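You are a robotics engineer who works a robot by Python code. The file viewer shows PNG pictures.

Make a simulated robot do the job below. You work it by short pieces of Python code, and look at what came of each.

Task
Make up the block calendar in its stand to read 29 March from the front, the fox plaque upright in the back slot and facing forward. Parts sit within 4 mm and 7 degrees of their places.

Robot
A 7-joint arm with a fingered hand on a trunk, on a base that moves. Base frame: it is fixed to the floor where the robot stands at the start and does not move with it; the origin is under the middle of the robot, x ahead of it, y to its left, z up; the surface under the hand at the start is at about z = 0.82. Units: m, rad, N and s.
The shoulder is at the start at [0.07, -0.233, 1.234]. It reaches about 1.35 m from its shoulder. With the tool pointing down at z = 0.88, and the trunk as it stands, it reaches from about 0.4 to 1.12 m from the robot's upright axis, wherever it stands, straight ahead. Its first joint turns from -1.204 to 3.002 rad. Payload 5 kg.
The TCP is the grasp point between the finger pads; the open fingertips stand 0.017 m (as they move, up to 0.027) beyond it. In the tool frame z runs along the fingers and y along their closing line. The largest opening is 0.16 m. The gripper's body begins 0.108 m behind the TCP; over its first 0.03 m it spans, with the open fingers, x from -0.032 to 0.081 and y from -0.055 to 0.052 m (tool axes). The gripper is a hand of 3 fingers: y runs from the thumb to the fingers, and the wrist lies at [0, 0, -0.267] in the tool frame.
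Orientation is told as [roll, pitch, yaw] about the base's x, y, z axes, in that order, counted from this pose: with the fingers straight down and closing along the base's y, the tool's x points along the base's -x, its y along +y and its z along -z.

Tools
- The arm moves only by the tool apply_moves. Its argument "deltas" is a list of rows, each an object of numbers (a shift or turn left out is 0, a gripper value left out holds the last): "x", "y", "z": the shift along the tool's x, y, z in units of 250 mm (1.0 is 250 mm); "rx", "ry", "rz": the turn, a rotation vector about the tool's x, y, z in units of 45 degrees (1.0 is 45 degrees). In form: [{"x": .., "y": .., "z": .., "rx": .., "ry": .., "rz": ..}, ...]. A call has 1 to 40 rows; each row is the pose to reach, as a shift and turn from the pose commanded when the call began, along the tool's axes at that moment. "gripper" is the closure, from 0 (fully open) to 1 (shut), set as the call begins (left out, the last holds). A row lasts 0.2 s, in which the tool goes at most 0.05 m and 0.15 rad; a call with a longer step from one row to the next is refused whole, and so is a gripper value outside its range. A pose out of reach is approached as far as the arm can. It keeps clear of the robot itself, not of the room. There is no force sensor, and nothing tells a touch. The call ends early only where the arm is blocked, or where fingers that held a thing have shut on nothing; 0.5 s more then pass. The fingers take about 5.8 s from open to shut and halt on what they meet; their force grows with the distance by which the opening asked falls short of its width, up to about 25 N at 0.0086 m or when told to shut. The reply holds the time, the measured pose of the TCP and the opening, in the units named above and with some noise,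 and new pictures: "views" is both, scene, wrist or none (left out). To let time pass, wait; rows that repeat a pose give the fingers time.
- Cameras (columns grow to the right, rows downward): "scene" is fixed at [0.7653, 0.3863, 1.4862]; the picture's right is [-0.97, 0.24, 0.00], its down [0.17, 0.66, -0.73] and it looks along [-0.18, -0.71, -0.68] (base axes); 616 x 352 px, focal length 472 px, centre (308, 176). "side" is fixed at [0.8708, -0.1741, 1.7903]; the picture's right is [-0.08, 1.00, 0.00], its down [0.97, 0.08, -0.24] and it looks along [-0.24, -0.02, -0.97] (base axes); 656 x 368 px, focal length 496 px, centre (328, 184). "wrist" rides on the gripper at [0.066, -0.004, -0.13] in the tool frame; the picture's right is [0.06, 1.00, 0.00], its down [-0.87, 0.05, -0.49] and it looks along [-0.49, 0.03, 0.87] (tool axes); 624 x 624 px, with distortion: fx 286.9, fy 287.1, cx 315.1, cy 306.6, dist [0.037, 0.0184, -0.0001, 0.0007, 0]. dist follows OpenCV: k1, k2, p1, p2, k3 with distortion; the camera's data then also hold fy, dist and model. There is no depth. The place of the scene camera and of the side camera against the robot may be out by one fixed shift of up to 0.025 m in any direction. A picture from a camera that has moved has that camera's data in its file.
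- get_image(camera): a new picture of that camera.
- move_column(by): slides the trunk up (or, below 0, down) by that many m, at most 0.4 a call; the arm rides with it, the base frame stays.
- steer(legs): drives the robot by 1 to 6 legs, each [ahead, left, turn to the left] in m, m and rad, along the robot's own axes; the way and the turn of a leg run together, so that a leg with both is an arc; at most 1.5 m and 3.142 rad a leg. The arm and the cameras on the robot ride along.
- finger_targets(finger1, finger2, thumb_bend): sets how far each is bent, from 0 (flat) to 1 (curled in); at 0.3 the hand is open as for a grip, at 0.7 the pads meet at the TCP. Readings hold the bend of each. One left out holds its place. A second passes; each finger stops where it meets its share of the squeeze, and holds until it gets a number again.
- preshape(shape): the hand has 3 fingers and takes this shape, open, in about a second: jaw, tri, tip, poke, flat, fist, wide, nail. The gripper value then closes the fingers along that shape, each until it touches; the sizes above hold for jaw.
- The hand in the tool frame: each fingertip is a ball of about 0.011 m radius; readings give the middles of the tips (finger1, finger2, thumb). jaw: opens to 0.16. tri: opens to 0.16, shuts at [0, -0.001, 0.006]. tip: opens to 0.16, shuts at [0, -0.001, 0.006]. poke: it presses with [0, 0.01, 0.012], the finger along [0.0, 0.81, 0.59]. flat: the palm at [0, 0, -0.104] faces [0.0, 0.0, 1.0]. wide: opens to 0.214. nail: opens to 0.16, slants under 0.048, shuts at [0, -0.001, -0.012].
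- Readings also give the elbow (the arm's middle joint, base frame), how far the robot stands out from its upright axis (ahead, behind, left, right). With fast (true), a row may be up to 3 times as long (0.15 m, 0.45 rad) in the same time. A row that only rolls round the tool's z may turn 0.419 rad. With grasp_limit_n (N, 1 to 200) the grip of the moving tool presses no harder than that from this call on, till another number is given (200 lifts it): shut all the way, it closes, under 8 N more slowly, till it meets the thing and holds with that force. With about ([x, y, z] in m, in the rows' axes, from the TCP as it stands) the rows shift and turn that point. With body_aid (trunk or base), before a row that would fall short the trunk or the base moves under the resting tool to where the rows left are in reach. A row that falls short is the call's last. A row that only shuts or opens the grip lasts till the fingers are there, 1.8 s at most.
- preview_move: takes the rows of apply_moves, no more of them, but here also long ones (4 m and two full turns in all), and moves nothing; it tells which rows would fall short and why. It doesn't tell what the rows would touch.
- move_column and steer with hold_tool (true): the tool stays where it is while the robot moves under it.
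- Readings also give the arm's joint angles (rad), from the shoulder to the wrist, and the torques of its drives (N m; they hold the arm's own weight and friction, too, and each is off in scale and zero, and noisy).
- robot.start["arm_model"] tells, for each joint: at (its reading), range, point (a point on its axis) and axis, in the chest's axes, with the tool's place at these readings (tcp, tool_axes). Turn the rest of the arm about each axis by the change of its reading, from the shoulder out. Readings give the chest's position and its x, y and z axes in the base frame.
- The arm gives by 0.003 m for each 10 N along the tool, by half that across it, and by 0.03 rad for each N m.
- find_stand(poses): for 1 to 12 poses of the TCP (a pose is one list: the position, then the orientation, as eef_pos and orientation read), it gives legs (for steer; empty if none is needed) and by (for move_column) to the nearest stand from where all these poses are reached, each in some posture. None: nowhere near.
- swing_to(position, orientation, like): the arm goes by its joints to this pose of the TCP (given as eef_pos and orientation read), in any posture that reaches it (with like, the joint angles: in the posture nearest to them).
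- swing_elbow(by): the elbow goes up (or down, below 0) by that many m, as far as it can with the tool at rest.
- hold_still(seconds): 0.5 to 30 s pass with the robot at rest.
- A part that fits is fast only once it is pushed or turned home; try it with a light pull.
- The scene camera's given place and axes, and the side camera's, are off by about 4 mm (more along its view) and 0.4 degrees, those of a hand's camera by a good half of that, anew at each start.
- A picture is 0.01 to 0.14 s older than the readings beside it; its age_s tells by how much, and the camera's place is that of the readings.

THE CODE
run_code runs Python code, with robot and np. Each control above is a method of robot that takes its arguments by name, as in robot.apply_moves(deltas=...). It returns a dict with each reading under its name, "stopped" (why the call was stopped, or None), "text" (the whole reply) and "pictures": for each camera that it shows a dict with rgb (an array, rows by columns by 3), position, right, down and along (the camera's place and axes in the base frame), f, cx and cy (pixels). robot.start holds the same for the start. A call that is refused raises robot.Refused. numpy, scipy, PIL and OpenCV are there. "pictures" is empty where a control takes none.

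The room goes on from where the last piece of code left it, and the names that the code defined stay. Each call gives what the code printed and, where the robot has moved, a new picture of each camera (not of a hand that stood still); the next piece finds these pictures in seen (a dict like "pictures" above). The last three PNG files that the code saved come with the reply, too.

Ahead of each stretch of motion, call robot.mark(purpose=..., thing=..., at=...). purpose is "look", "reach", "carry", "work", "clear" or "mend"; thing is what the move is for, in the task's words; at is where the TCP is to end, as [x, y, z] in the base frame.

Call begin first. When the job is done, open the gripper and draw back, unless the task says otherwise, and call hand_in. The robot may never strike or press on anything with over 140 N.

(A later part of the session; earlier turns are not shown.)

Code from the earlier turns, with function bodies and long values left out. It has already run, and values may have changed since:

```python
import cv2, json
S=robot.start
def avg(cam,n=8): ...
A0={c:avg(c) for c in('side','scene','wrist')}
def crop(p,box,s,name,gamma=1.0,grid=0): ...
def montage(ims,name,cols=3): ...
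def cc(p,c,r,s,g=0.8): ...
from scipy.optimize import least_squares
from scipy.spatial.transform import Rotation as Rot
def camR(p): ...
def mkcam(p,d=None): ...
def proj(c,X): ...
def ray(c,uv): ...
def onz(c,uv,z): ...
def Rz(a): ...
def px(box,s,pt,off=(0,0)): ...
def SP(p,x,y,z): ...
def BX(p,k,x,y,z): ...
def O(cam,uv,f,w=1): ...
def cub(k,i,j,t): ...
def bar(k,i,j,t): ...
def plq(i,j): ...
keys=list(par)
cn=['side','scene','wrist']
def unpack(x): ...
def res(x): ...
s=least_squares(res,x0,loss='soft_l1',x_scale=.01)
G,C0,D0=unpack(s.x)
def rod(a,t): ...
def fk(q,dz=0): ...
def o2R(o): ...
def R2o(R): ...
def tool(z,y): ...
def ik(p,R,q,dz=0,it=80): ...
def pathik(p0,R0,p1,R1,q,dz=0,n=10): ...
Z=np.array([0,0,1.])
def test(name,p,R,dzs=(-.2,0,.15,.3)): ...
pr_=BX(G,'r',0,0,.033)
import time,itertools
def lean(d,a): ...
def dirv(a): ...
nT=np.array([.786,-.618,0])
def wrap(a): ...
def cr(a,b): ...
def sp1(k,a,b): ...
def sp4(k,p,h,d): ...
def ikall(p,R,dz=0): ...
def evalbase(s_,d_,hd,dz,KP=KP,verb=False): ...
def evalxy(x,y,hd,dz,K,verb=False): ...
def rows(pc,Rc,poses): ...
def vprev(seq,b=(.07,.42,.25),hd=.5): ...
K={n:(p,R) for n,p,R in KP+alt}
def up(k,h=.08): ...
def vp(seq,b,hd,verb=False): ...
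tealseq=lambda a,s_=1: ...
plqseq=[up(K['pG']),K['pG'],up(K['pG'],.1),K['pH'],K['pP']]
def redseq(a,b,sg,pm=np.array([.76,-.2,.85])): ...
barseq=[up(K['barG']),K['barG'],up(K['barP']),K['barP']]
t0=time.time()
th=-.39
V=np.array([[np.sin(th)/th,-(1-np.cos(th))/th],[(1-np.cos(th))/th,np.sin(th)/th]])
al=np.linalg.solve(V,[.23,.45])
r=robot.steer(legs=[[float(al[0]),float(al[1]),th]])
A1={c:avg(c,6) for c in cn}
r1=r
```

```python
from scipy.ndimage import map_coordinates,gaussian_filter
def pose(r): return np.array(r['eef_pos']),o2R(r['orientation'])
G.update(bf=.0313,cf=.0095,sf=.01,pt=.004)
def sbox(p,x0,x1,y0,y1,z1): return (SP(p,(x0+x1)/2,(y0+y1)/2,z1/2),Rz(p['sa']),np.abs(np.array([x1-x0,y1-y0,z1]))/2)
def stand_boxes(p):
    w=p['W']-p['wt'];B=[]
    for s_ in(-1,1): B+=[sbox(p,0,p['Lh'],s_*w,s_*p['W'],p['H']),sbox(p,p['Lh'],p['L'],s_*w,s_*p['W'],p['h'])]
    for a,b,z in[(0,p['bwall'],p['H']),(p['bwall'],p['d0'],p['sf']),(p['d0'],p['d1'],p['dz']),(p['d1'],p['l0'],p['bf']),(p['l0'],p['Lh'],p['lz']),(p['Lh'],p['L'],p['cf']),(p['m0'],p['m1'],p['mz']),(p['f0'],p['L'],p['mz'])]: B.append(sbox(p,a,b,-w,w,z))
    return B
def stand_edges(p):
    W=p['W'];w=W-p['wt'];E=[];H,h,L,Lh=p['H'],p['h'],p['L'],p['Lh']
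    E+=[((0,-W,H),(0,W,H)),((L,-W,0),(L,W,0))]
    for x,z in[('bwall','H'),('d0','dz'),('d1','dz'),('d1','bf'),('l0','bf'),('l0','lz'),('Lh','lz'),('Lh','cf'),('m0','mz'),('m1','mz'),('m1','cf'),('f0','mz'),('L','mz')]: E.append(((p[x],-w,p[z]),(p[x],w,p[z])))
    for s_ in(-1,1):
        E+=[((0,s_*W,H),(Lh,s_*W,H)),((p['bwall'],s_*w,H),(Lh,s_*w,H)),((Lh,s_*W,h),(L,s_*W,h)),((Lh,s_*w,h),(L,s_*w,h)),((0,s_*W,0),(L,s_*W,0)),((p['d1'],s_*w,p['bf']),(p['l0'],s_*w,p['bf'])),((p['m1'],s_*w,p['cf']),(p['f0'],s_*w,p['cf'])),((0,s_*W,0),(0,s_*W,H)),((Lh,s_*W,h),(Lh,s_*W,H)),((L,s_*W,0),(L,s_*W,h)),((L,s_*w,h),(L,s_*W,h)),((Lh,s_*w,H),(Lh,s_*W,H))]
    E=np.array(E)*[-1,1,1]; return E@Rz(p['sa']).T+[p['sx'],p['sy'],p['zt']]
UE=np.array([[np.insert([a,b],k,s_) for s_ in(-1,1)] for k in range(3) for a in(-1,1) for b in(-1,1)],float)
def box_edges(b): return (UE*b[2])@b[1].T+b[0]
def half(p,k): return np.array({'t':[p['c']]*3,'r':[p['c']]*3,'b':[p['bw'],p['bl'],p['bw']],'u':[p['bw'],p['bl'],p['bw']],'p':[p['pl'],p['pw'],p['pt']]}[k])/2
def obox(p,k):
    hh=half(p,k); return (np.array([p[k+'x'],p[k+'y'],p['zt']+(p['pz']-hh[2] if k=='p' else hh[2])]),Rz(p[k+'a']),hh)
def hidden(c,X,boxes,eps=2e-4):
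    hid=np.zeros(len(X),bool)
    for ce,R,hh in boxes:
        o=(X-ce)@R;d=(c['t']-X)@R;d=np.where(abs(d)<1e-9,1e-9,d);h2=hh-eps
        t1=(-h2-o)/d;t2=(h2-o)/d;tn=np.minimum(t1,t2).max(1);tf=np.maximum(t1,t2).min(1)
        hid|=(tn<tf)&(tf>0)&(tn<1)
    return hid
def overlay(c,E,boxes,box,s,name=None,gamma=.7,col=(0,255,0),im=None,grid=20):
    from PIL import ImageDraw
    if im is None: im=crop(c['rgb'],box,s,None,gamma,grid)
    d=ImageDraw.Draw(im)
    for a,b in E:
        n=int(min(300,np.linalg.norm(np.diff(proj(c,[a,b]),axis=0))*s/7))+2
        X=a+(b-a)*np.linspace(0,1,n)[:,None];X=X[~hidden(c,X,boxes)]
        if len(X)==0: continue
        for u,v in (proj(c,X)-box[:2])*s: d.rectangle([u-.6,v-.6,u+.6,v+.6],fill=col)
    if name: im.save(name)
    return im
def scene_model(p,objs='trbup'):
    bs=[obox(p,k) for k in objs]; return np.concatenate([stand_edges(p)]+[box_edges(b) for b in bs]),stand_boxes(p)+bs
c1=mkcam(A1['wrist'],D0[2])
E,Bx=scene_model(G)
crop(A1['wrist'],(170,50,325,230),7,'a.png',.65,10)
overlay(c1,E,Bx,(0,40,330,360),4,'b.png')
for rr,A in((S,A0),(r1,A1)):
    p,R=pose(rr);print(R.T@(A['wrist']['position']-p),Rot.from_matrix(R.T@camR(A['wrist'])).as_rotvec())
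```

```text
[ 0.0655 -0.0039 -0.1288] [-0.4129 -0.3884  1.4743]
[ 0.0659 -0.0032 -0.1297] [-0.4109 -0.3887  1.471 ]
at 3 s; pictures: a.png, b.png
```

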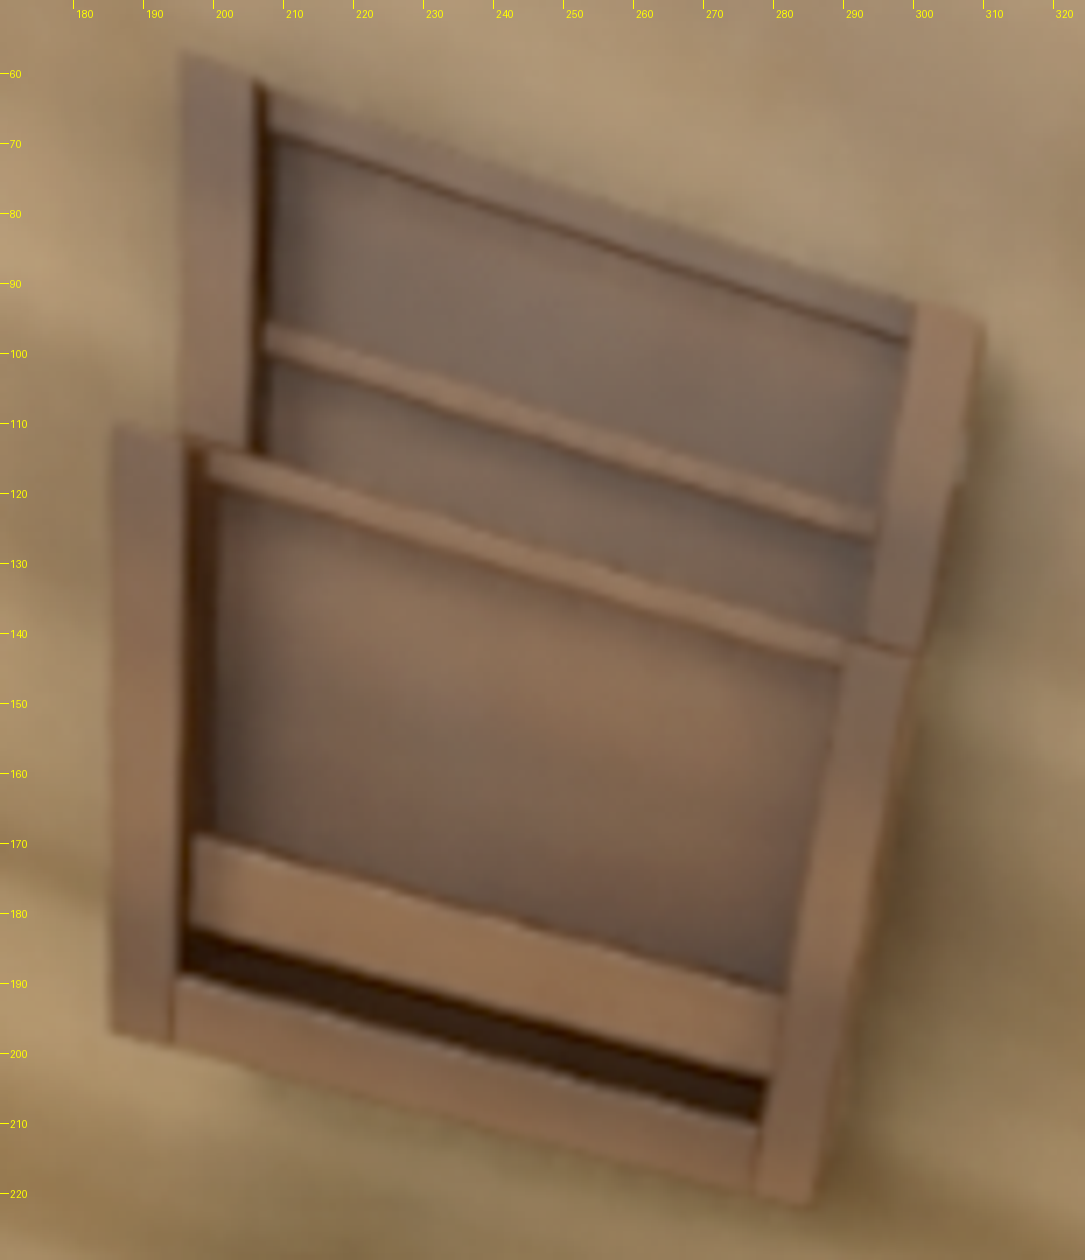

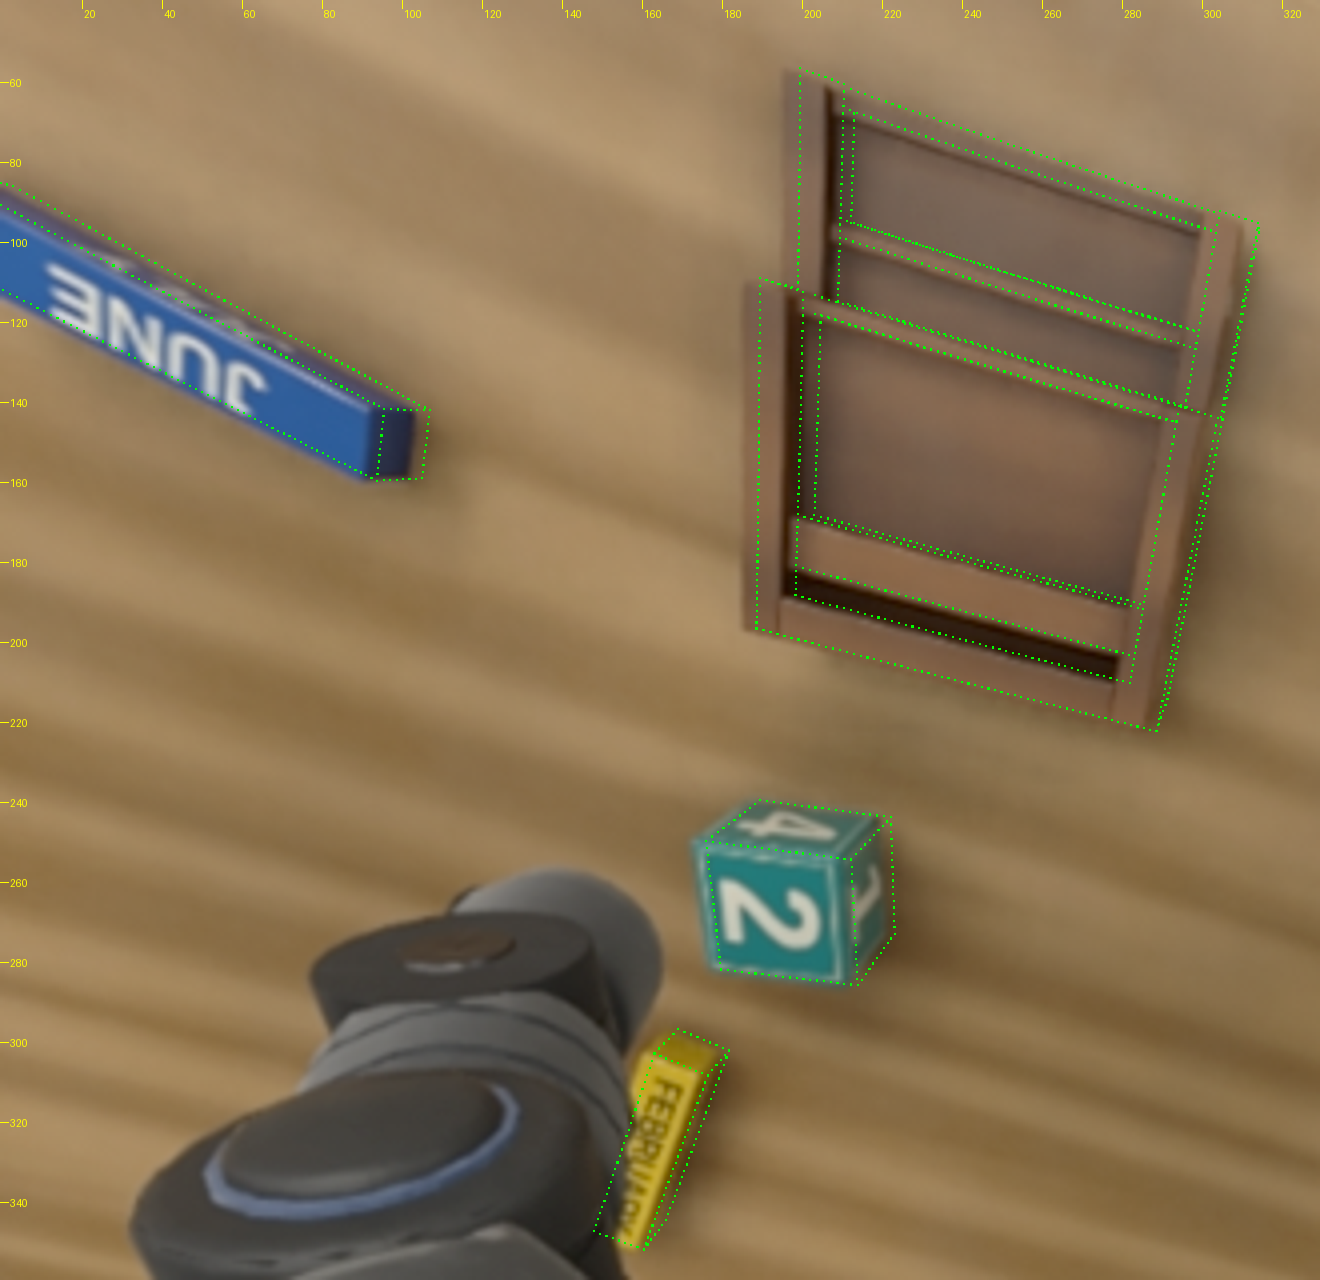

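```python
for pt,f in[((180,47),lambda p:SP(p,p['L'],-p['W'],p['h'])),((985,322),lambda p:SP(p,p['L'],p['W'],p['h'])),((112,420),lambda p:SP(p,p['Lh'],-p['W'],p['H'])),((107,1032),lambda p:SP(p,0,-p['W'],p['H'])),((812,1210),lambda p:SP(p,0,p['W'],p['H']))]: O('w1',px((170,50),7,pt),f)
for pt,f in[((692,842),cub('t',-1,-1,1)),((843,990),cub('t',1,1,1)),((371,410),bar('u',-1,1,1)),((367,481),bar('u',1,1,1))]: O('w1',px((0,40),4,pt),f)
def unpack(x):
    p=dict(zip(keys,x)); d=x[len(keys):].reshape(3,6)
    C={n:mkcam(A0[n],d[i]) for i,n in enumerate(cn)};C['w1']=mkcam(A1['wrist'],d[2]); return p,C,d
s=least_squares(res,s.x,loss='soft_l1',x_scale=.01)
g_,C0,D0=unpack(s.x);G.update(g_);print({k:round(float(v),4) for k,v in G.items()});print(D0)
def sample_edges(c,E,boxes,mask=None,step=3,rng=2.5,thr=3.,sep=2.0):
    img=c['rgb'].astype(float);Hh,Ww=img.shape[:2];I=[];T=[]
    for i,(a,b) in enumerate(E):
        if min(((np.array([a,b])-c['t'])@c['R'])[:,2])<.03: continue
        L=np.linalg.norm(np.diff(proj(c,[a,b]),axis=0))
        if L<6 or L>1500: continue
        n=int(min(25,max(2,(L-4)/step)));I+=[i]*n;T+=list(np.linspace(2.5/L,1-2.5/L,n))
    if not I: return None
    I=np.array(I);T=np.array(T);X=E[I,0]+(E[I,1]-E[I,0])*T[:,None]
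    uv=proj(c,X);ok=~hidden(c,X,boxes)&(uv>4).all(1)&(uv[:,0]<Ww-4)&(uv[:,1]<Hh-4)
    I,T,X,uv=I[ok],T[ok],X[ok],uv[ok]
    if mask is not None:
        ok=~mask[uv[:,1].astype(int),uv[:,0].astype(int)];I,T,X,uv=I[ok],T[ok],X[ok],uv[ok]
    if len(I)==0: return None
    tg=proj(c,X+(E[I,1]-E[I,0])*.01)-uv;tg/=np.linalg.norm(tg,axis=1)[:,None];N=np.c_[-tg[:,1],tg[:,0]]
    dd=uv[None]-uv[:,None];dn=np.abs((dd*N[:,None]).sum(2));dt=np.abs((dd*tg[:,None]).sum(2))
    near=np.where((I[None]!=I[:,None])&(np.abs(tg@tg.T)>.9)&(dt<4),dn,99).min(1)
    ss=np.arange(-rng-1,rng+1.01,.25)
    pr=0
    for o in(-1,0,1):
        Pp=uv[:,None]+N[:,None]*ss[None,:,None]+tg[:,None]*o-.5
        pr=pr+np.stack([map_coordinates(img[...,k],[Pp[...,1],Pp[...,0]],order=1,mode='nearest') for k in range(3)],-1)/3
    g=np.linalg.norm(pr[:,6:]-pr[:,:-6],axis=2)/1.5;sg=ss[3:-3]
    out=[]
    for j in range(len(I)):
        if near[j]<sep: continue
        gj=g[j];cand=[k for k in range(1,len(sg)-1) if gj[k]>=gj[k-1] and gj[k]>gj[k+1] and abs(sg[k])<=min(rng,near[j]*.55) and gj[k]>thr]
        if not cand: continue
        k=max(cand,key=lambda k:gj[k]*np.exp(-.5*(sg[k]/(.6*rng))**2));den=gj[k-1]-2*gj[k]+gj[k+1]
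        off=sg[k]+.25*.5*(gj[k-1]-gj[k+1])/den
        out.append((I[j],T[j],*(uv[j]+N[j]*off),*N[j],min(1,gj[k]/12)))
    return np.array(out) if out else None
def edge_res(c,E,M):
    I=M[:,0].astype(int);X=E[I,0]+(E[I,1]-E[I,0])*M[:,1:2]
    return ((proj(c,X)-M[:,2:4])*M[:,4:6]).sum(1)*M[:,6]
def handmask(rgb,dil=4):
    a=cv2.GaussianBlur(rgb,(5,5),0).astype(float);sat=(a.max(2)-a.min(2))/(a.max(2)+8)
    m=((sat<.17)&(a.max(2)<135)).astype(np.uint8);m=cv2.morphologyEx(m,cv2.MORPH_OPEN,np.ones((7,7),np.uint8))
    return cv2.dilate(m,np.ones((2*dil+1,2*dil+1),np.uint8))>0
shots=[dict(k='side',p=A0['side'],objs='trbup'),dict(k='scene',p=A0['scene'],objs='trbup'),dict(k='wrist',p=A0['wrist'],objs='tbu'),dict(k='wrist',p=A1['wrist'],objs='tbu')]
DD={n:D0[i].copy() for i,n in enumerate(cn)}
TIPOBS=[]
def shotcam(sh,DD=None,e=None):
    DD=DD or globals()['DD']; e=sh.get('e',np.zeros(6)) if e is None else e
    return mkcam(sh['p'],DD[sh['k']]+e)
def bundle(rngs=(2.5,1.5),se=(.0005,.0015)):
    global G,DD
    ks=[k for k in G if k!='sf'];ws=[sh for sh in shots if sh['k']=='wrist']
    for rng in rngs:
        for sh in shots:
            E,Bx=scene_model(G,sh['objs']);sh['M']=sample_edges(shotcam(sh),E,Bx+sh.get('occ',[]),handmask(sh['p']['rgb']) if sh['k']=='wrist' else None,rng=rng)
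        x0=np.r_[[G[k] for k in ks],np.concatenate([DD[n] for n in cn]),np.concatenate([sh.get('e',np.zeros(6)) for sh in ws])]
        def un(x):
            d=x[len(ks):].reshape(-1,6)
            for sh,e in zip(ws,d[3:]): sh['e']=e.copy()
            return dict(G,**dict(zip(ks,x))),dict(zip(cn,d[:3].copy())),d
        def rs_(x):
            p,D,d=un(x);cache={};r=[]
            for sh in shots:
                if sh['objs'] not in cache: cache[sh['objs']]=np.concatenate([stand_edges(p)]+[box_edges(obox(p,k)) for k in sh['objs']])
                e=edge_res(shotcam(sh,D),cache[sh['objs']],sh['M']);sh['rms']=np.sqrt(np.mean(e**2));r.append(e/.7)
            for f in TIPOBS: r.append(f(D['wrist']))
            r+=[d[0,:3]/.012,d[0,3:]/.006,d[1,:3]/.012,d[1,3:]/.006,d[2,:3]/.002,d[2,3:]/.004,d[3:,:3].ravel()/se[0],d[3:,3:].ravel()/se[1],(x-x0)[:len(ks)]/np.array([.05 if k[-1]=='a' else .005 for k in ks])]
            return np.concatenate(r)
        s=least_squares(rs_,x0,x_scale=.003,max_nfev=8);rs_(s.x);G,DD,d=un(s.x)
    print({k:round(float(v),4) for k,v in G.items()});print(d);print([(sh['k'],len(sh['M']),round(float(sh['rms']),2)) for sh in shots])
bundle()
E,Bx=scene_model(G)
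montage([overlay(shotcam(shots[3]),E,Bx,(140,40,330,360),4),overlay(shotcam(shots[2]),E,Bx,(235,110,520,370),3.5)],'a.png',2)
montage([overlay(shotcam(shots[0]),E,Bx,(170,30,490,345),3),overlay(shotcam(shots[1]),E,Bx,(120,90,400,352),3)],'b.png',2)
```

```text
{'zt': 0.8208, 'sx': 0.7423, 'sy': -0.0265, 'sa': -0.5797, 'W': 0.0564, 'wt': 0.0101, 'Lh': 0.0803, 'L': 0.1233, 'H': 0.0438, 'h': 0.018, 'tx': 0.7882, 'ty': -0.1118, 'ta': -0.4676, 'c': 0.0431, 'rx': 0.9066, 'ry': -0.4204, 'ra': -0.5072, 'bx': 0.8625, 'by': -0.2236, 'ba': 0.7346, 'bl': 0.0906, 'bw': 0.0188, 'ux': 0.6077, 'uy': -0.185, 'ua': -0.8194, 'px': 0.4268, 'py': -0.4435, 'pa': 0.9023, 'pl': 0.1301, 'pw': 0.0911, 'pz': 0.0186, 'bwall': 0.0114, 'd0': 0.0178, 'd1': 0.0306, 'dz': 0.0388, 'l0': 0.0766, 'lz': 0.0354, 'm0': 0.0941, 'm1': 0.0978, 'mz': 0.0127, 'f0': 0.1194, 'bf': 0.0313, 'cf': 0.0095, 'sf': 0.01, 'pt': 0.004}
[[-0.0111  0.0004  0.0087  0.0054  0.      0.0021]
 [-0.0011 -0.0033  0.0099  0.0067 -0.0021  0.0039]
 [-0.0002 -0.0003 -0.0005  0.0007 -0.0054 -0.001 ]]
{'zt': 0.8219, 'sx': 0.7419, 'sy': -0.0263, 'sa': -0.5784, 'W': 0.0564, 'wt': 0.0099, 'Lh': 0.0806, 'L': 0.1232, 'H': 0.0437, 'h': 0.0179, 'tx': 0.7876, 'ty': -0.1113, 'ta': -0.4577, 'c': 0.0425, 'rx': 0.9067, 'ry': -0.4184, 'ra': -0.5024, 'bx': 0.8621, 'by': -0.2226, 'ba': 0.7378, 'bl': 0.0903, 'bw': 0.0186, 'ux': 0.6072, 'uy': -0.1844, 'ua': -0.8226, 'px': 0.428, 'py': -0.4431, 'pa': 0.9074, 'pl': 0.1296, 'pw': 0.0906, 'pz': 0.0199, 'bwall': 0.0112, 'd0': 0.0177, 'd1': 0.0303, 'dz': 0.0381, 'l0': 0.0776, 'lz': 0.0337, 'm0': 0.0942, 'm1': 0.0973, 'mz': 0.0134, 'f0': 0.1191, 'bf': 0.0291, 'cf': 0.0089, 'sf': 0.01, 'pt': 0.004}
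[[-0.002   0.0022  0.0104  0.0073 -0.0083  0.0014]
 [-0.0007 -0.002   0.0102  0.0089 -0.0027  0.0006]
 [ 0.0002 -0.0003 -0.0006  0.0012 -0.0055 -0.0018]
 [-0.0001  0.     -0.0001 -0.0002  0.0005  0.0002]
 [ 0.0001 -0.      0.0001  0.0004 -0.0013 -0.0004]]
[('side', 241, 0.26), ('scene', 408, 0.38), ('wrist', 464, 0.38), ('wrist', 474, 0.39)]
at 3 s; pictures: a.png, b.png
```

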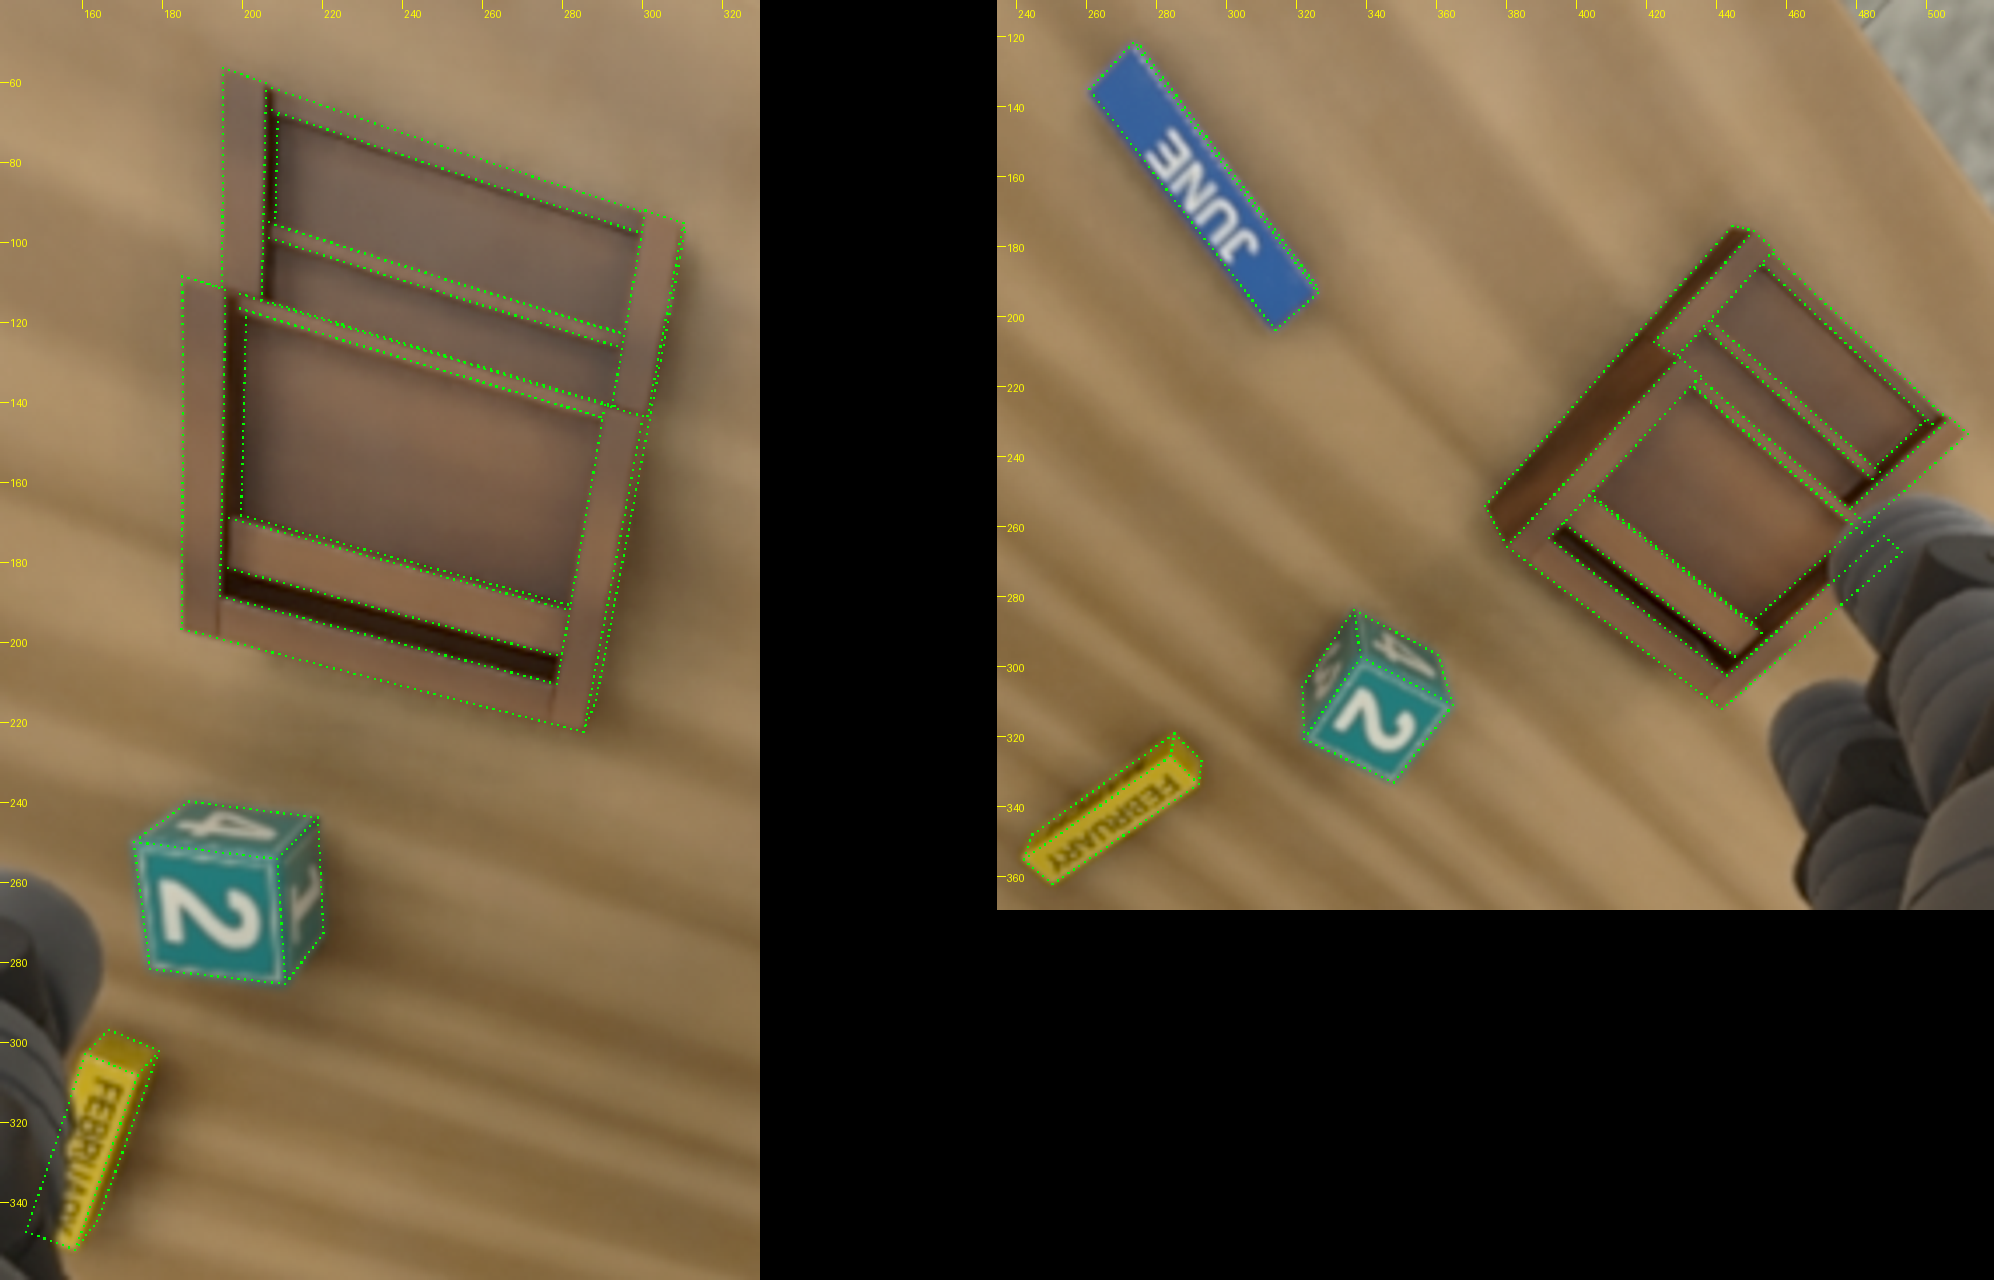

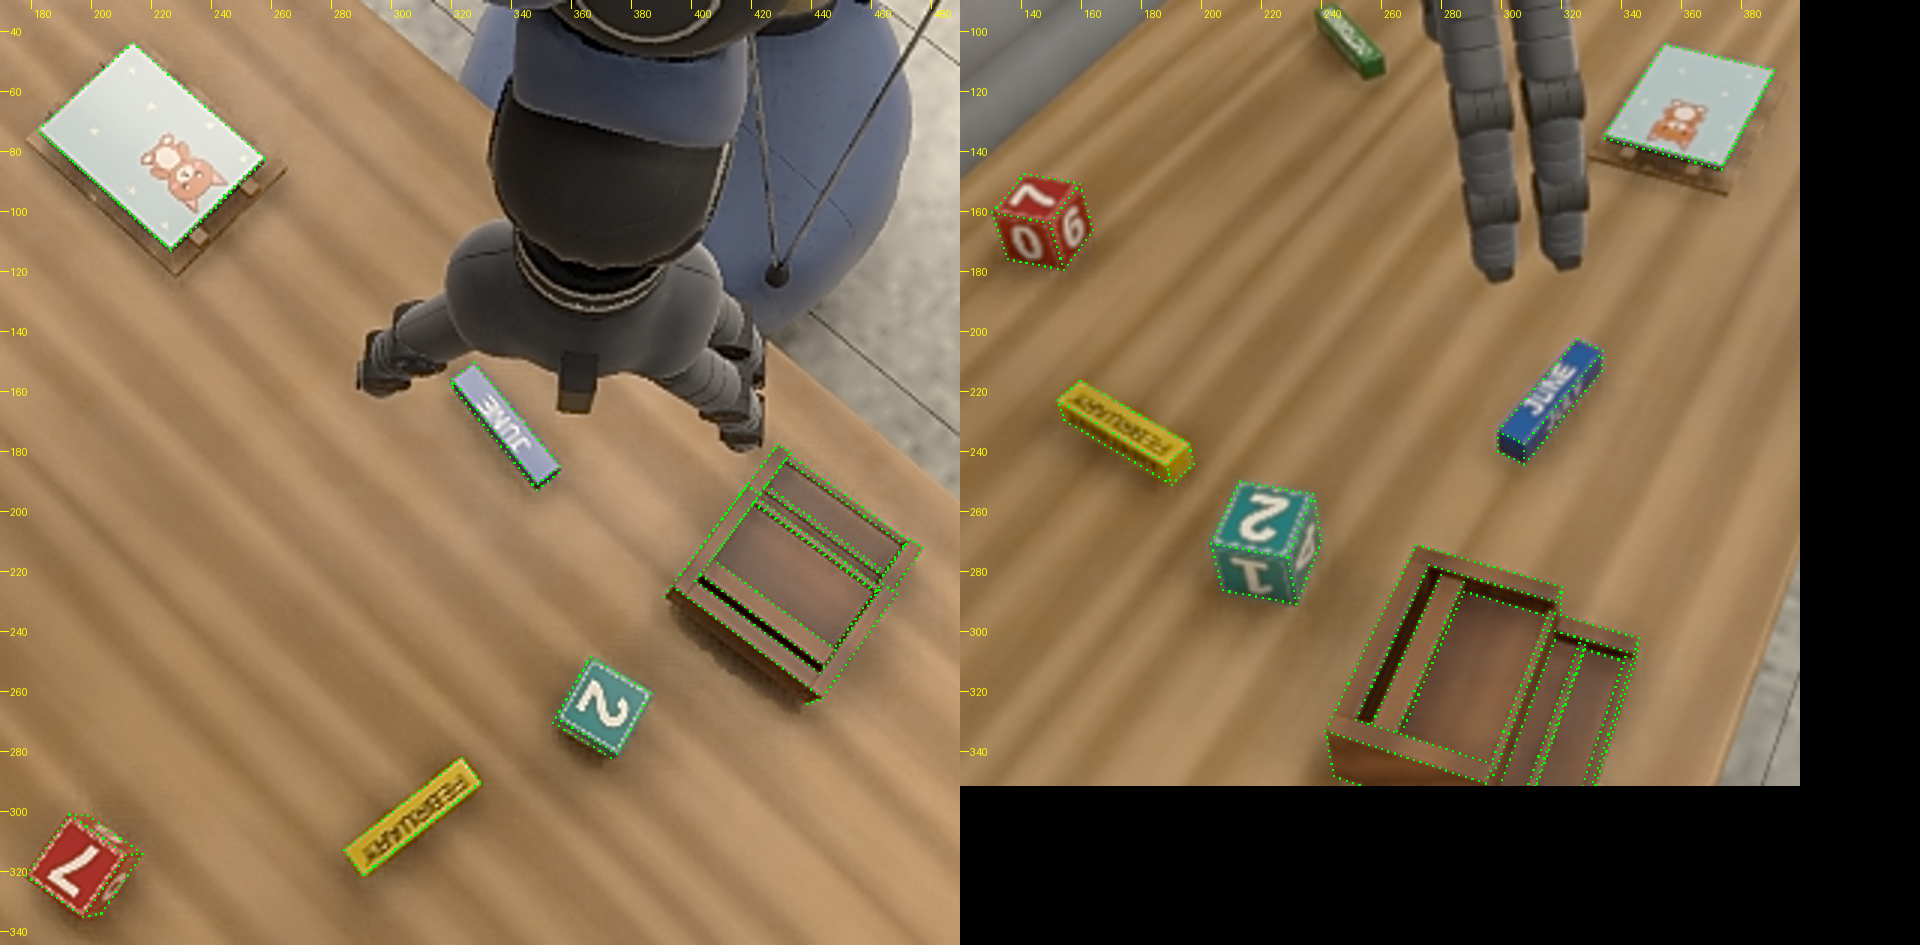

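```python
p_0,R_0=pose(r1)
Bk=Rz(G['sa'])[:,0];Lf=Rz(G['sa'])[:,1];Tt=Rz(G['ta']);Tr=Rz(G['ra']);Tb=Rz(G['ba']);Tp=Rz(G['pa'])
pt_=BX(G,'t',0,.012,.036);pr_=BX(G,'r',0,.01,.036)
pre=[(np.array([.79,0,1.04]),tool(-Z,dirv(160))),(np.array([.8,-.02,1.0]),tool(lean(Tt[:,1],15),dirv(250)))]
t0=time.time()
for dz in(0,.05,.1,.15,.2,.25):
    b=(0,0,dz)
    print(dz,'| flip',*[f'{a}:'+vp(pre+tealseq(a,-1),b,0) for a in(35,40,45,50)],'| noflip50',vp(tealseq(50),b,0),'| redA',*[f'{a}:'+vp([up(K['barG'])]+redseq(a,45,1),b,0) for a in(35,45)],'| plq',vp(plqseq,b,0))
print(time.time()-t0)
CH=np.array(r1['chest position']); CR=np.array(r1['chest axes']).T
for dz in(.1,.2):
  for p,R in tealseq(45,-1)[1::3]:
    print(dz)
    for m,q,el in sorted(ikall(p,R,dz),key=lambda o:o[1][4])[:40]:
        if q[2]<1 and q[4]<.3: print('  ',round(m,2),q.round(2),el.round(2))
```

```text
0 | flip 35:2, 3, 6, 7 40:2, 3, 6, 7 45:2, 3, 6, 7 50:2, 3, 5, 6, 7 | noflip50 1, 3, 4, 5 | redA 35:ok 45:2 | plq 1, 2, 3, 4, 5
0.05 | flip 35:2, 3, 6, 7 40:2, 3, 6, 7 45:2, 3, 6, 7 50:2, 3, 6, 7 | noflip50 4, 5 | redA 35:ok 45:ok | plq 1, 2, 3, 4, 5
0.1 | flip 35:2, 3, 6, 7 40:2, 3, 6, 7 45:2, 3, 6, 7 50:2, 3, 6 | noflip50 4 | redA 35:ok 45:ok | plq 3, 4, 5
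0.15 | flip 35:2, 3, 6, 7 40:2, 3, 6, 7 45:2, 3, 6 50:2, 3 | noflip50 ok | redA 35:ok 45:ok | plq ok
0.2 | flip 35:2, 3, 6, 7 40:2, 3, 6, 7 45:2, 3, 6 50:2, 3, 4, 6 | noflip50 ok | redA 35:ok 45:ok | plq ok
0.25 | flip 35:2, 3, 6, 7 40:2, 3, 6, 7 45:2, 3, 6, 7 50:2, 3, 4, 6 | noflip50 ok | redA 35:ok 45:ok | plq ok
46.22959661483765
0.1
   0.0 [ 1.81  0.15 -2.51  1.66 -1.45  0.09  3.  ] [ 0.69 -0.05  1.44]
0.1
   0.01 [ 1.84  0.23 -2.55  2.46 -1.45 -1.06 -0.54] [ 0.66 -0.1   1.45]
   0.05 [-0.09  0.06  0.05  2.46 -1.05 -1.63  2.76] [0.18 0.19 0.77]
   0.05 [-0.09  0.14 -0.01  2.46 -0.95 -1.63  2.76] [0.17 0.15 0.78]
   0.05 [-0.09  0.21 -0.07  2.47 -0.85 -1.63  2.75] [0.15 0.11 0.78]
   0.05 [-0.08  0.28 -0.13  2.47 -0.75 -1.63  2.75] [0.14 0.08 0.79]
   0.05 [-0.07  0.36 -0.19  2.47 -0.65 -1.62  2.74] [0.13 0.04 0.8 ]
   0.05 [-0.06  0.43 -0.25  2.47 -0.55 -1.62  2.73] [0.13 0.01 0.82]
   0.05 [-0.03  0.5  -0.32  2.47 -0.45 -1.62  2.73] [ 0.13 -0.03  0.83]
   0.05 [-0.01  0.57 -0.39  2.47 -0.35 -1.62  2.72] [ 0.13 -0.06  0.85]
   0.05 [ 0.03  0.63 -0.47  2.47 -0.25 -1.62  2.71] [ 0.13 -0.1   0.87]
   0.05 [ 0.07  0.7  -0.55  2.47 -0.15 -1.62  2.7 ] [ 0.14 -0.13  0.89]
   0.05 [ 0.13  0.76 -0.65  2.47 -0.05 -1.62  2.7 ] [ 0.14 -0.16  0.92]
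   0.05 [ 0.19  0.81 -0.75  2.47  0.05 -1.62  2.69] [ 0.16 -0.18  0.94]
   0.05 [ 0.27  0.86 -0.87  2.47  0.15 -1.62  2.68] [ 0.17 -0.21  0.97]
   0.05 [ 0.37  0.9  -1.    2.47  0.25 -1.62  2.67] [ 0.19 -0.23  0.99]
0.2
   0.02 [ 1.63  0.14 -2.48  1.52 -1.45 -0.01  2.99] [ 0.7  -0.05  1.44]
0.2
   0.02 [ 0.22  0.67 -0.62  2.31 -1.45 -1.53 -2.27] [ 0.2  -0.14  1.  ]
   0.12 [ 0.25  0.72 -0.68  2.31 -1.35 -1.52 -2.3 ] [ 0.2  -0.16  1.02]
   0.2 [ 0.29  0.76 -0.75  2.31 -1.25 -1.51 -2.34] [ 0.2  -0.18  1.03]
   0.2 [ 0.32  0.79 -0.81  2.32 -1.15 -1.51 -2.38] [ 0.2  -0.2   1.05]
   0.2 [ 0.36  0.83 -0.88  2.32 -1.05 -1.5  -2.43] [ 0.21 -0.21  1.07]
   0.19 [ 0.39  0.86 -0.94  2.32 -0.95 -1.5  -2.48] [ 0.21 -0.22  1.08]
   0.19 [ 0.43  0.88 -1.    2.32 -0.85 -1.49 -2.53] [ 0.21 -0.23  1.1 ]
   0.19 [ 0.47  0.9  -1.07  2.32 -0.75 -1.49 -2.58] [ 0.22 -0.24  1.11]
   0.19 [ 0.51  0.93 -1.13  2.33 -0.65 -1.48 -2.63] [ 0.22 -0.25  1.12]
   0.19 [ 0.55  0.94 -1.2   2.33 -0.55 -1.48 -2.69] [ 0.23 -0.26  1.14]
   0.18 [ 0.59  0.96 -1.27  2.33 -0.45 -1.48 -2.74] [ 0.23 -0.27  1.15]
   0.18 [ 0.64  0.97 -1.34  2.33 -0.35 -1.48 -2.8 ] [ 0.24 -0.27  1.16]
   0.15 [ 0.68  0.98 -1.42  2.33 -0.25 -1.48 -2.85] [ 0.24 -0.28  1.17]
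   0.09 [ 0.73  0.98 -1.49  2.33 -0.15 -1.48 -2.91] [ 0.25 -0.29  1.18]
   0.04 [ 0.78  0.98 -1.57  2.33 -0.05 -1.48 -2.97] [ 0.26 -0.29  1.19]
at 3 s; pictures: scene, wrist, side
```

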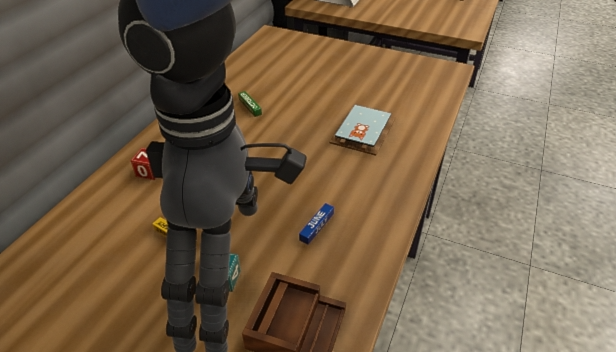

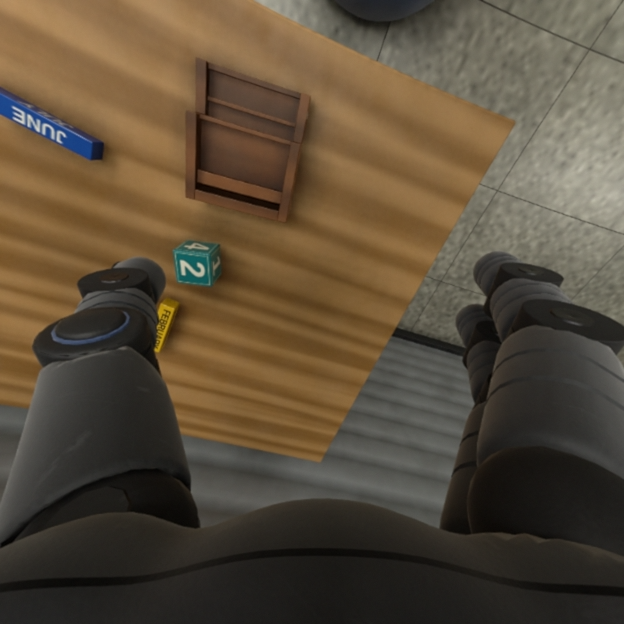

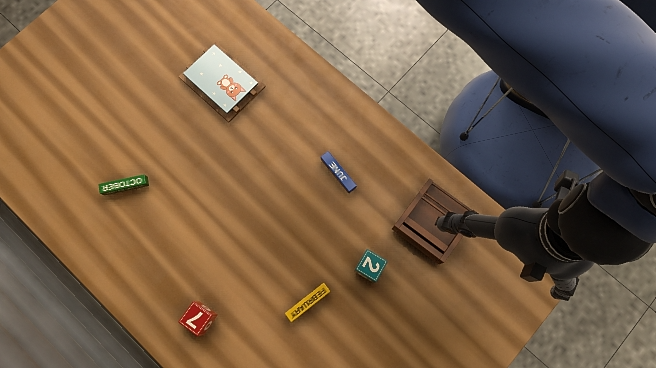

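```python
def slerp(R0,R1,t): return R0@Rot.from_rotvec(Rot.from_matrix(R0.T@R1).as_rotvec()*t).as_matrix()
def mix(a,b,t): return (a[0]+(b[0]-a[0])*t,slerp(a[1],b[1],t))
def ang(R0,R1): return np.linalg.norm(Rot.from_matrix(R0.T@R1).as_rotvec())
def path(W,v=.04,w=.135,blend=.45,ease=True):
    # W: poses; corners are rounded; returns evenly timed poses
    D=[W[0]];n=len(W)
    def cost(a,b): return max(np.linalg.norm(a[0]-b[0])/v,ang(a[1],b[1])/w,1e-9)
    for i in range(1,n):
        if i<n-1:
            c0,c1=cost(W[i-1],W[i]),cost(W[i],W[i+1]);cb_=blend*min(c0,c1)
            a=mix(W[i],W[i-1],min(.5,max(cb_/c0,min(blend,2*cb_/c0))));b=mix(W[i],W[i+1],min(.5,max(cb_/c1,min(blend,2*cb_/c1))))
            st=D[-1];D+=[mix(st,a,t) for t in np.linspace(0,1,11)[1:]]
            D+=[mix(mix(a,W[i],t),mix(W[i],b,t),t) for t in np.linspace(0,1,11)[1:]]
        else: st=D[-1];D+=[mix(st,W[i],t) for t in np.linspace(0,1,11)[1:]]
    cs=np.r_[0,np.cumsum([cost(a,b) for a,b in zip(D,D[1:])])];N=max(1,int(np.ceil(cs[-1])))
    while True:
        k=np.arange(N);sp=np.minimum(1,np.minimum((k+1)/2.2,(N-k)/3.2)) if ease else np.ones(N)
        if sp.sum()>=cs[-1]: break
        N+=1
    out=[]
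    for s_ in np.cumsum(sp)/sp.sum()*cs[-1]:
        j=min(len(D)-2,np.searchsorted(cs,s_)-1);out.append(mix(D[j],D[j+1],min(1,(s_-cs[j])/(cs[j+1]-cs[j]))))
    return out
def tealfine(a):
    g=(pt_,tool(lean(Tt[:,1],a),-Tt[:,0]));p=(SP(G,.064,.023,.075),tool(lean(-Bk,90-a),Lf))
    m=(SP(G,-.02,-.01,.15),tool(lean(dirv(105),30),dirv(105)))
    pg=(g[0]-g[1][:,2]*.06,g[1])
    return [up(K['barP'])]+path([up(K['barP']),pg,g],.08,.25)+path([g,up(g,.05),m,up(p,.05),p],.06,.22)
def plqfine():
    g=(BX(G,'p',.04,0,.035),tool(-Z,Tp[:,1]))
    return [up(K['rP']),up(g),g]+path([g,up(g,.1),(SP(G,.03,0,.2),tool(Bk,Lf)),(SP(G,.03,0,.11),tool(Bk,Lf))],.06,.2)
t0=time.time()
for dz in(.15,.2,.25,.3):
    b=(0,0,dz)
    print(dz,'| teal',*[f'{a}:'+vp(tealfine(a),b,0) for a in(47,50,53)],'| plq',vp(plqfine(),b,0),'| red',*[vp([up(K['barG'])]+path([up(K['barG'])]+redseq(a,45,1),.1,.3,.1),b,0) for a in(35,45)])
print(time.time()-t0,len(tealfine(50)),len(plqfine()))
```

```text
0.15 | teal 47:ok 50:ok 53:10, 11, 12 | plq ok | red ok ok
0.2 | teal 47:ok 50:ok 53:10, 11, 12 | plq ok | red ok ok
0.25 | teal 47:ok 50:ok 53:10, 11, 12 | plq ok | red ok ok
0.3 | teal 47:ok 50:ok 53:ok | plq ok | red ok ok
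10.198590278625488 24 18
at 3 s; pictures: scene, wrist, side
```

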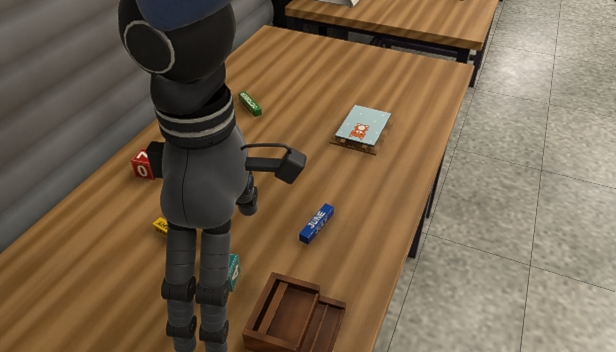

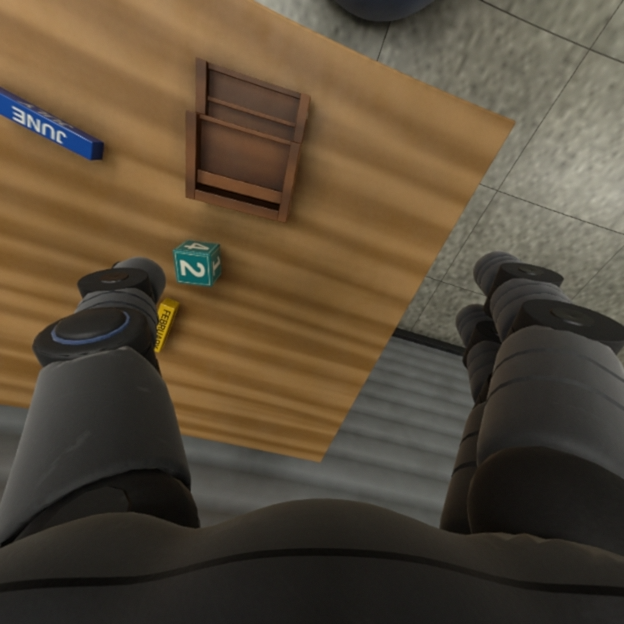

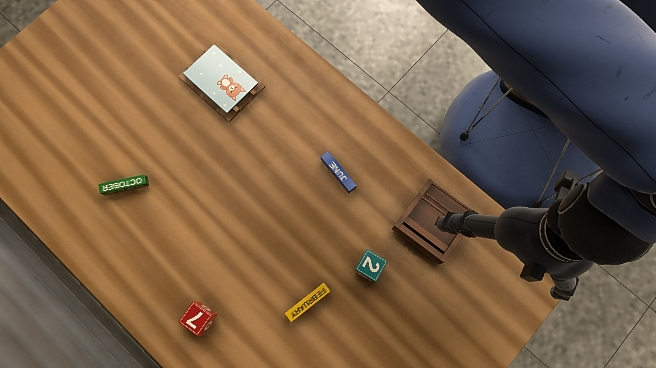

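```python
HE=[(pose(rr)[1].T@(A['wrist']['position']-pose(rr)[0]),pose(rr)[1].T@camR(A['wrist'])) for rr,A in((S,A0),(r1,A1))]
def he(): return np.mean([h[0] for h in HE],0),Rot.from_matrix([h[1] for h in HE]).mean().as_matrix()
def tool_from_cam(p):
    t,R=he();Rt=camR(p)@R.T; return p['position']-Rt@t,Rt
def after(r,n=5,verb=True):
    global last,A,cur
    last=r;A={c:avg(c,n) for c in cn};p,R=pose(r)
    HE.append((R.T@(A['wrist']['position']-p),R.T@camR(A['wrist'])))
    cur=tool_from_cam(A['wrist'])
    if verb:
        for k in('stopped','time_s','eef_pos','orientation','grip_width','bend','fingertips','joint angles','elbow','trunk travel left (down, up)'): print(k,r.get(k))
        print('pose from cam',cur[0],R2o(cur[1]))
def prev(P,frm=None):
    t=robot.preview_move(deltas=rows(*(frm or cur),P))['text'];return t.split('\n')[0]
def run(P,frm=None,check=True,**kw):
    d=rows(*(frm or cur),P)
    if check:
        t=robot.preview_move(deltas=d)['text']
        if 'would fall short' in t: raise Exception(t)
    return robot.apply_moves(deltas=d,**kw)
r=robot.move_column(by=.28,hold_tool=True);after(r,1)
Rb_=tool(-Z,Tb[:,1]);tgt=(BX(G,'b',0,0,.085),Rb_)
P=path([cur,(tgt[0]+[-.005,.02,.05],slerp(cur[1],Rb_,.95)),tgt]);print(len(P))
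r=run(P,gripper=.32);after(r);print(tgt[0],R2o(tgt[1]))
```

```text
stopped None
time_s 7.8
eef_pos [0.7722, 0.0588, 1.0736]
orientation [0.001, 0.001, -0.396]
grip_width 0.1598
bend [0.3, 0.3, 0.3]
fingertips [[0.0151, 0.09, 0.0068], [-0.0153, 0.0894, 0.0067], [0.0008, -0.0921, 0.0053]]
joint angles [1.744, 0.641, -1.984, 2.056, -1.236, -0.021, 1.382]
elbow [0.5223, -0.2503, 1.5797]
trunk travel left (down, up) [-0.904, 0.036]
pose from cam [0.7723 0.0591 1.0733] [ 0.0032  0.0028 -0.3967]
11
stopped None
time_s 11.0
eef_pos [0.8625, -0.222, 0.9109]
orientation [0.001, -0.001, 0.737]
grip_width 0.1081
bend [0.43, 0.43, 0.43]
fingertips [[0.0148, 0.0634, 0.0075], [-0.0148, 0.0638, 0.0067], [0.0003, -0.0662, 0.0053]]
joint angles [1.607, 0.684, -2.192, 1.41, -0.981, 0.112, -0.379]
elbow [0.503, -0.2664, 1.5061]
trunk travel left (down, up) [-0.904, 0.036]
pose from cam [ 0.8623 -0.2215  0.9115] [ 0.0005 -0.0019  0.7377]
[ 0.8621 -0.2226  0.9069] [0.     0.     0.7378]
at 11 s; pictures: scene, wrist, side
```

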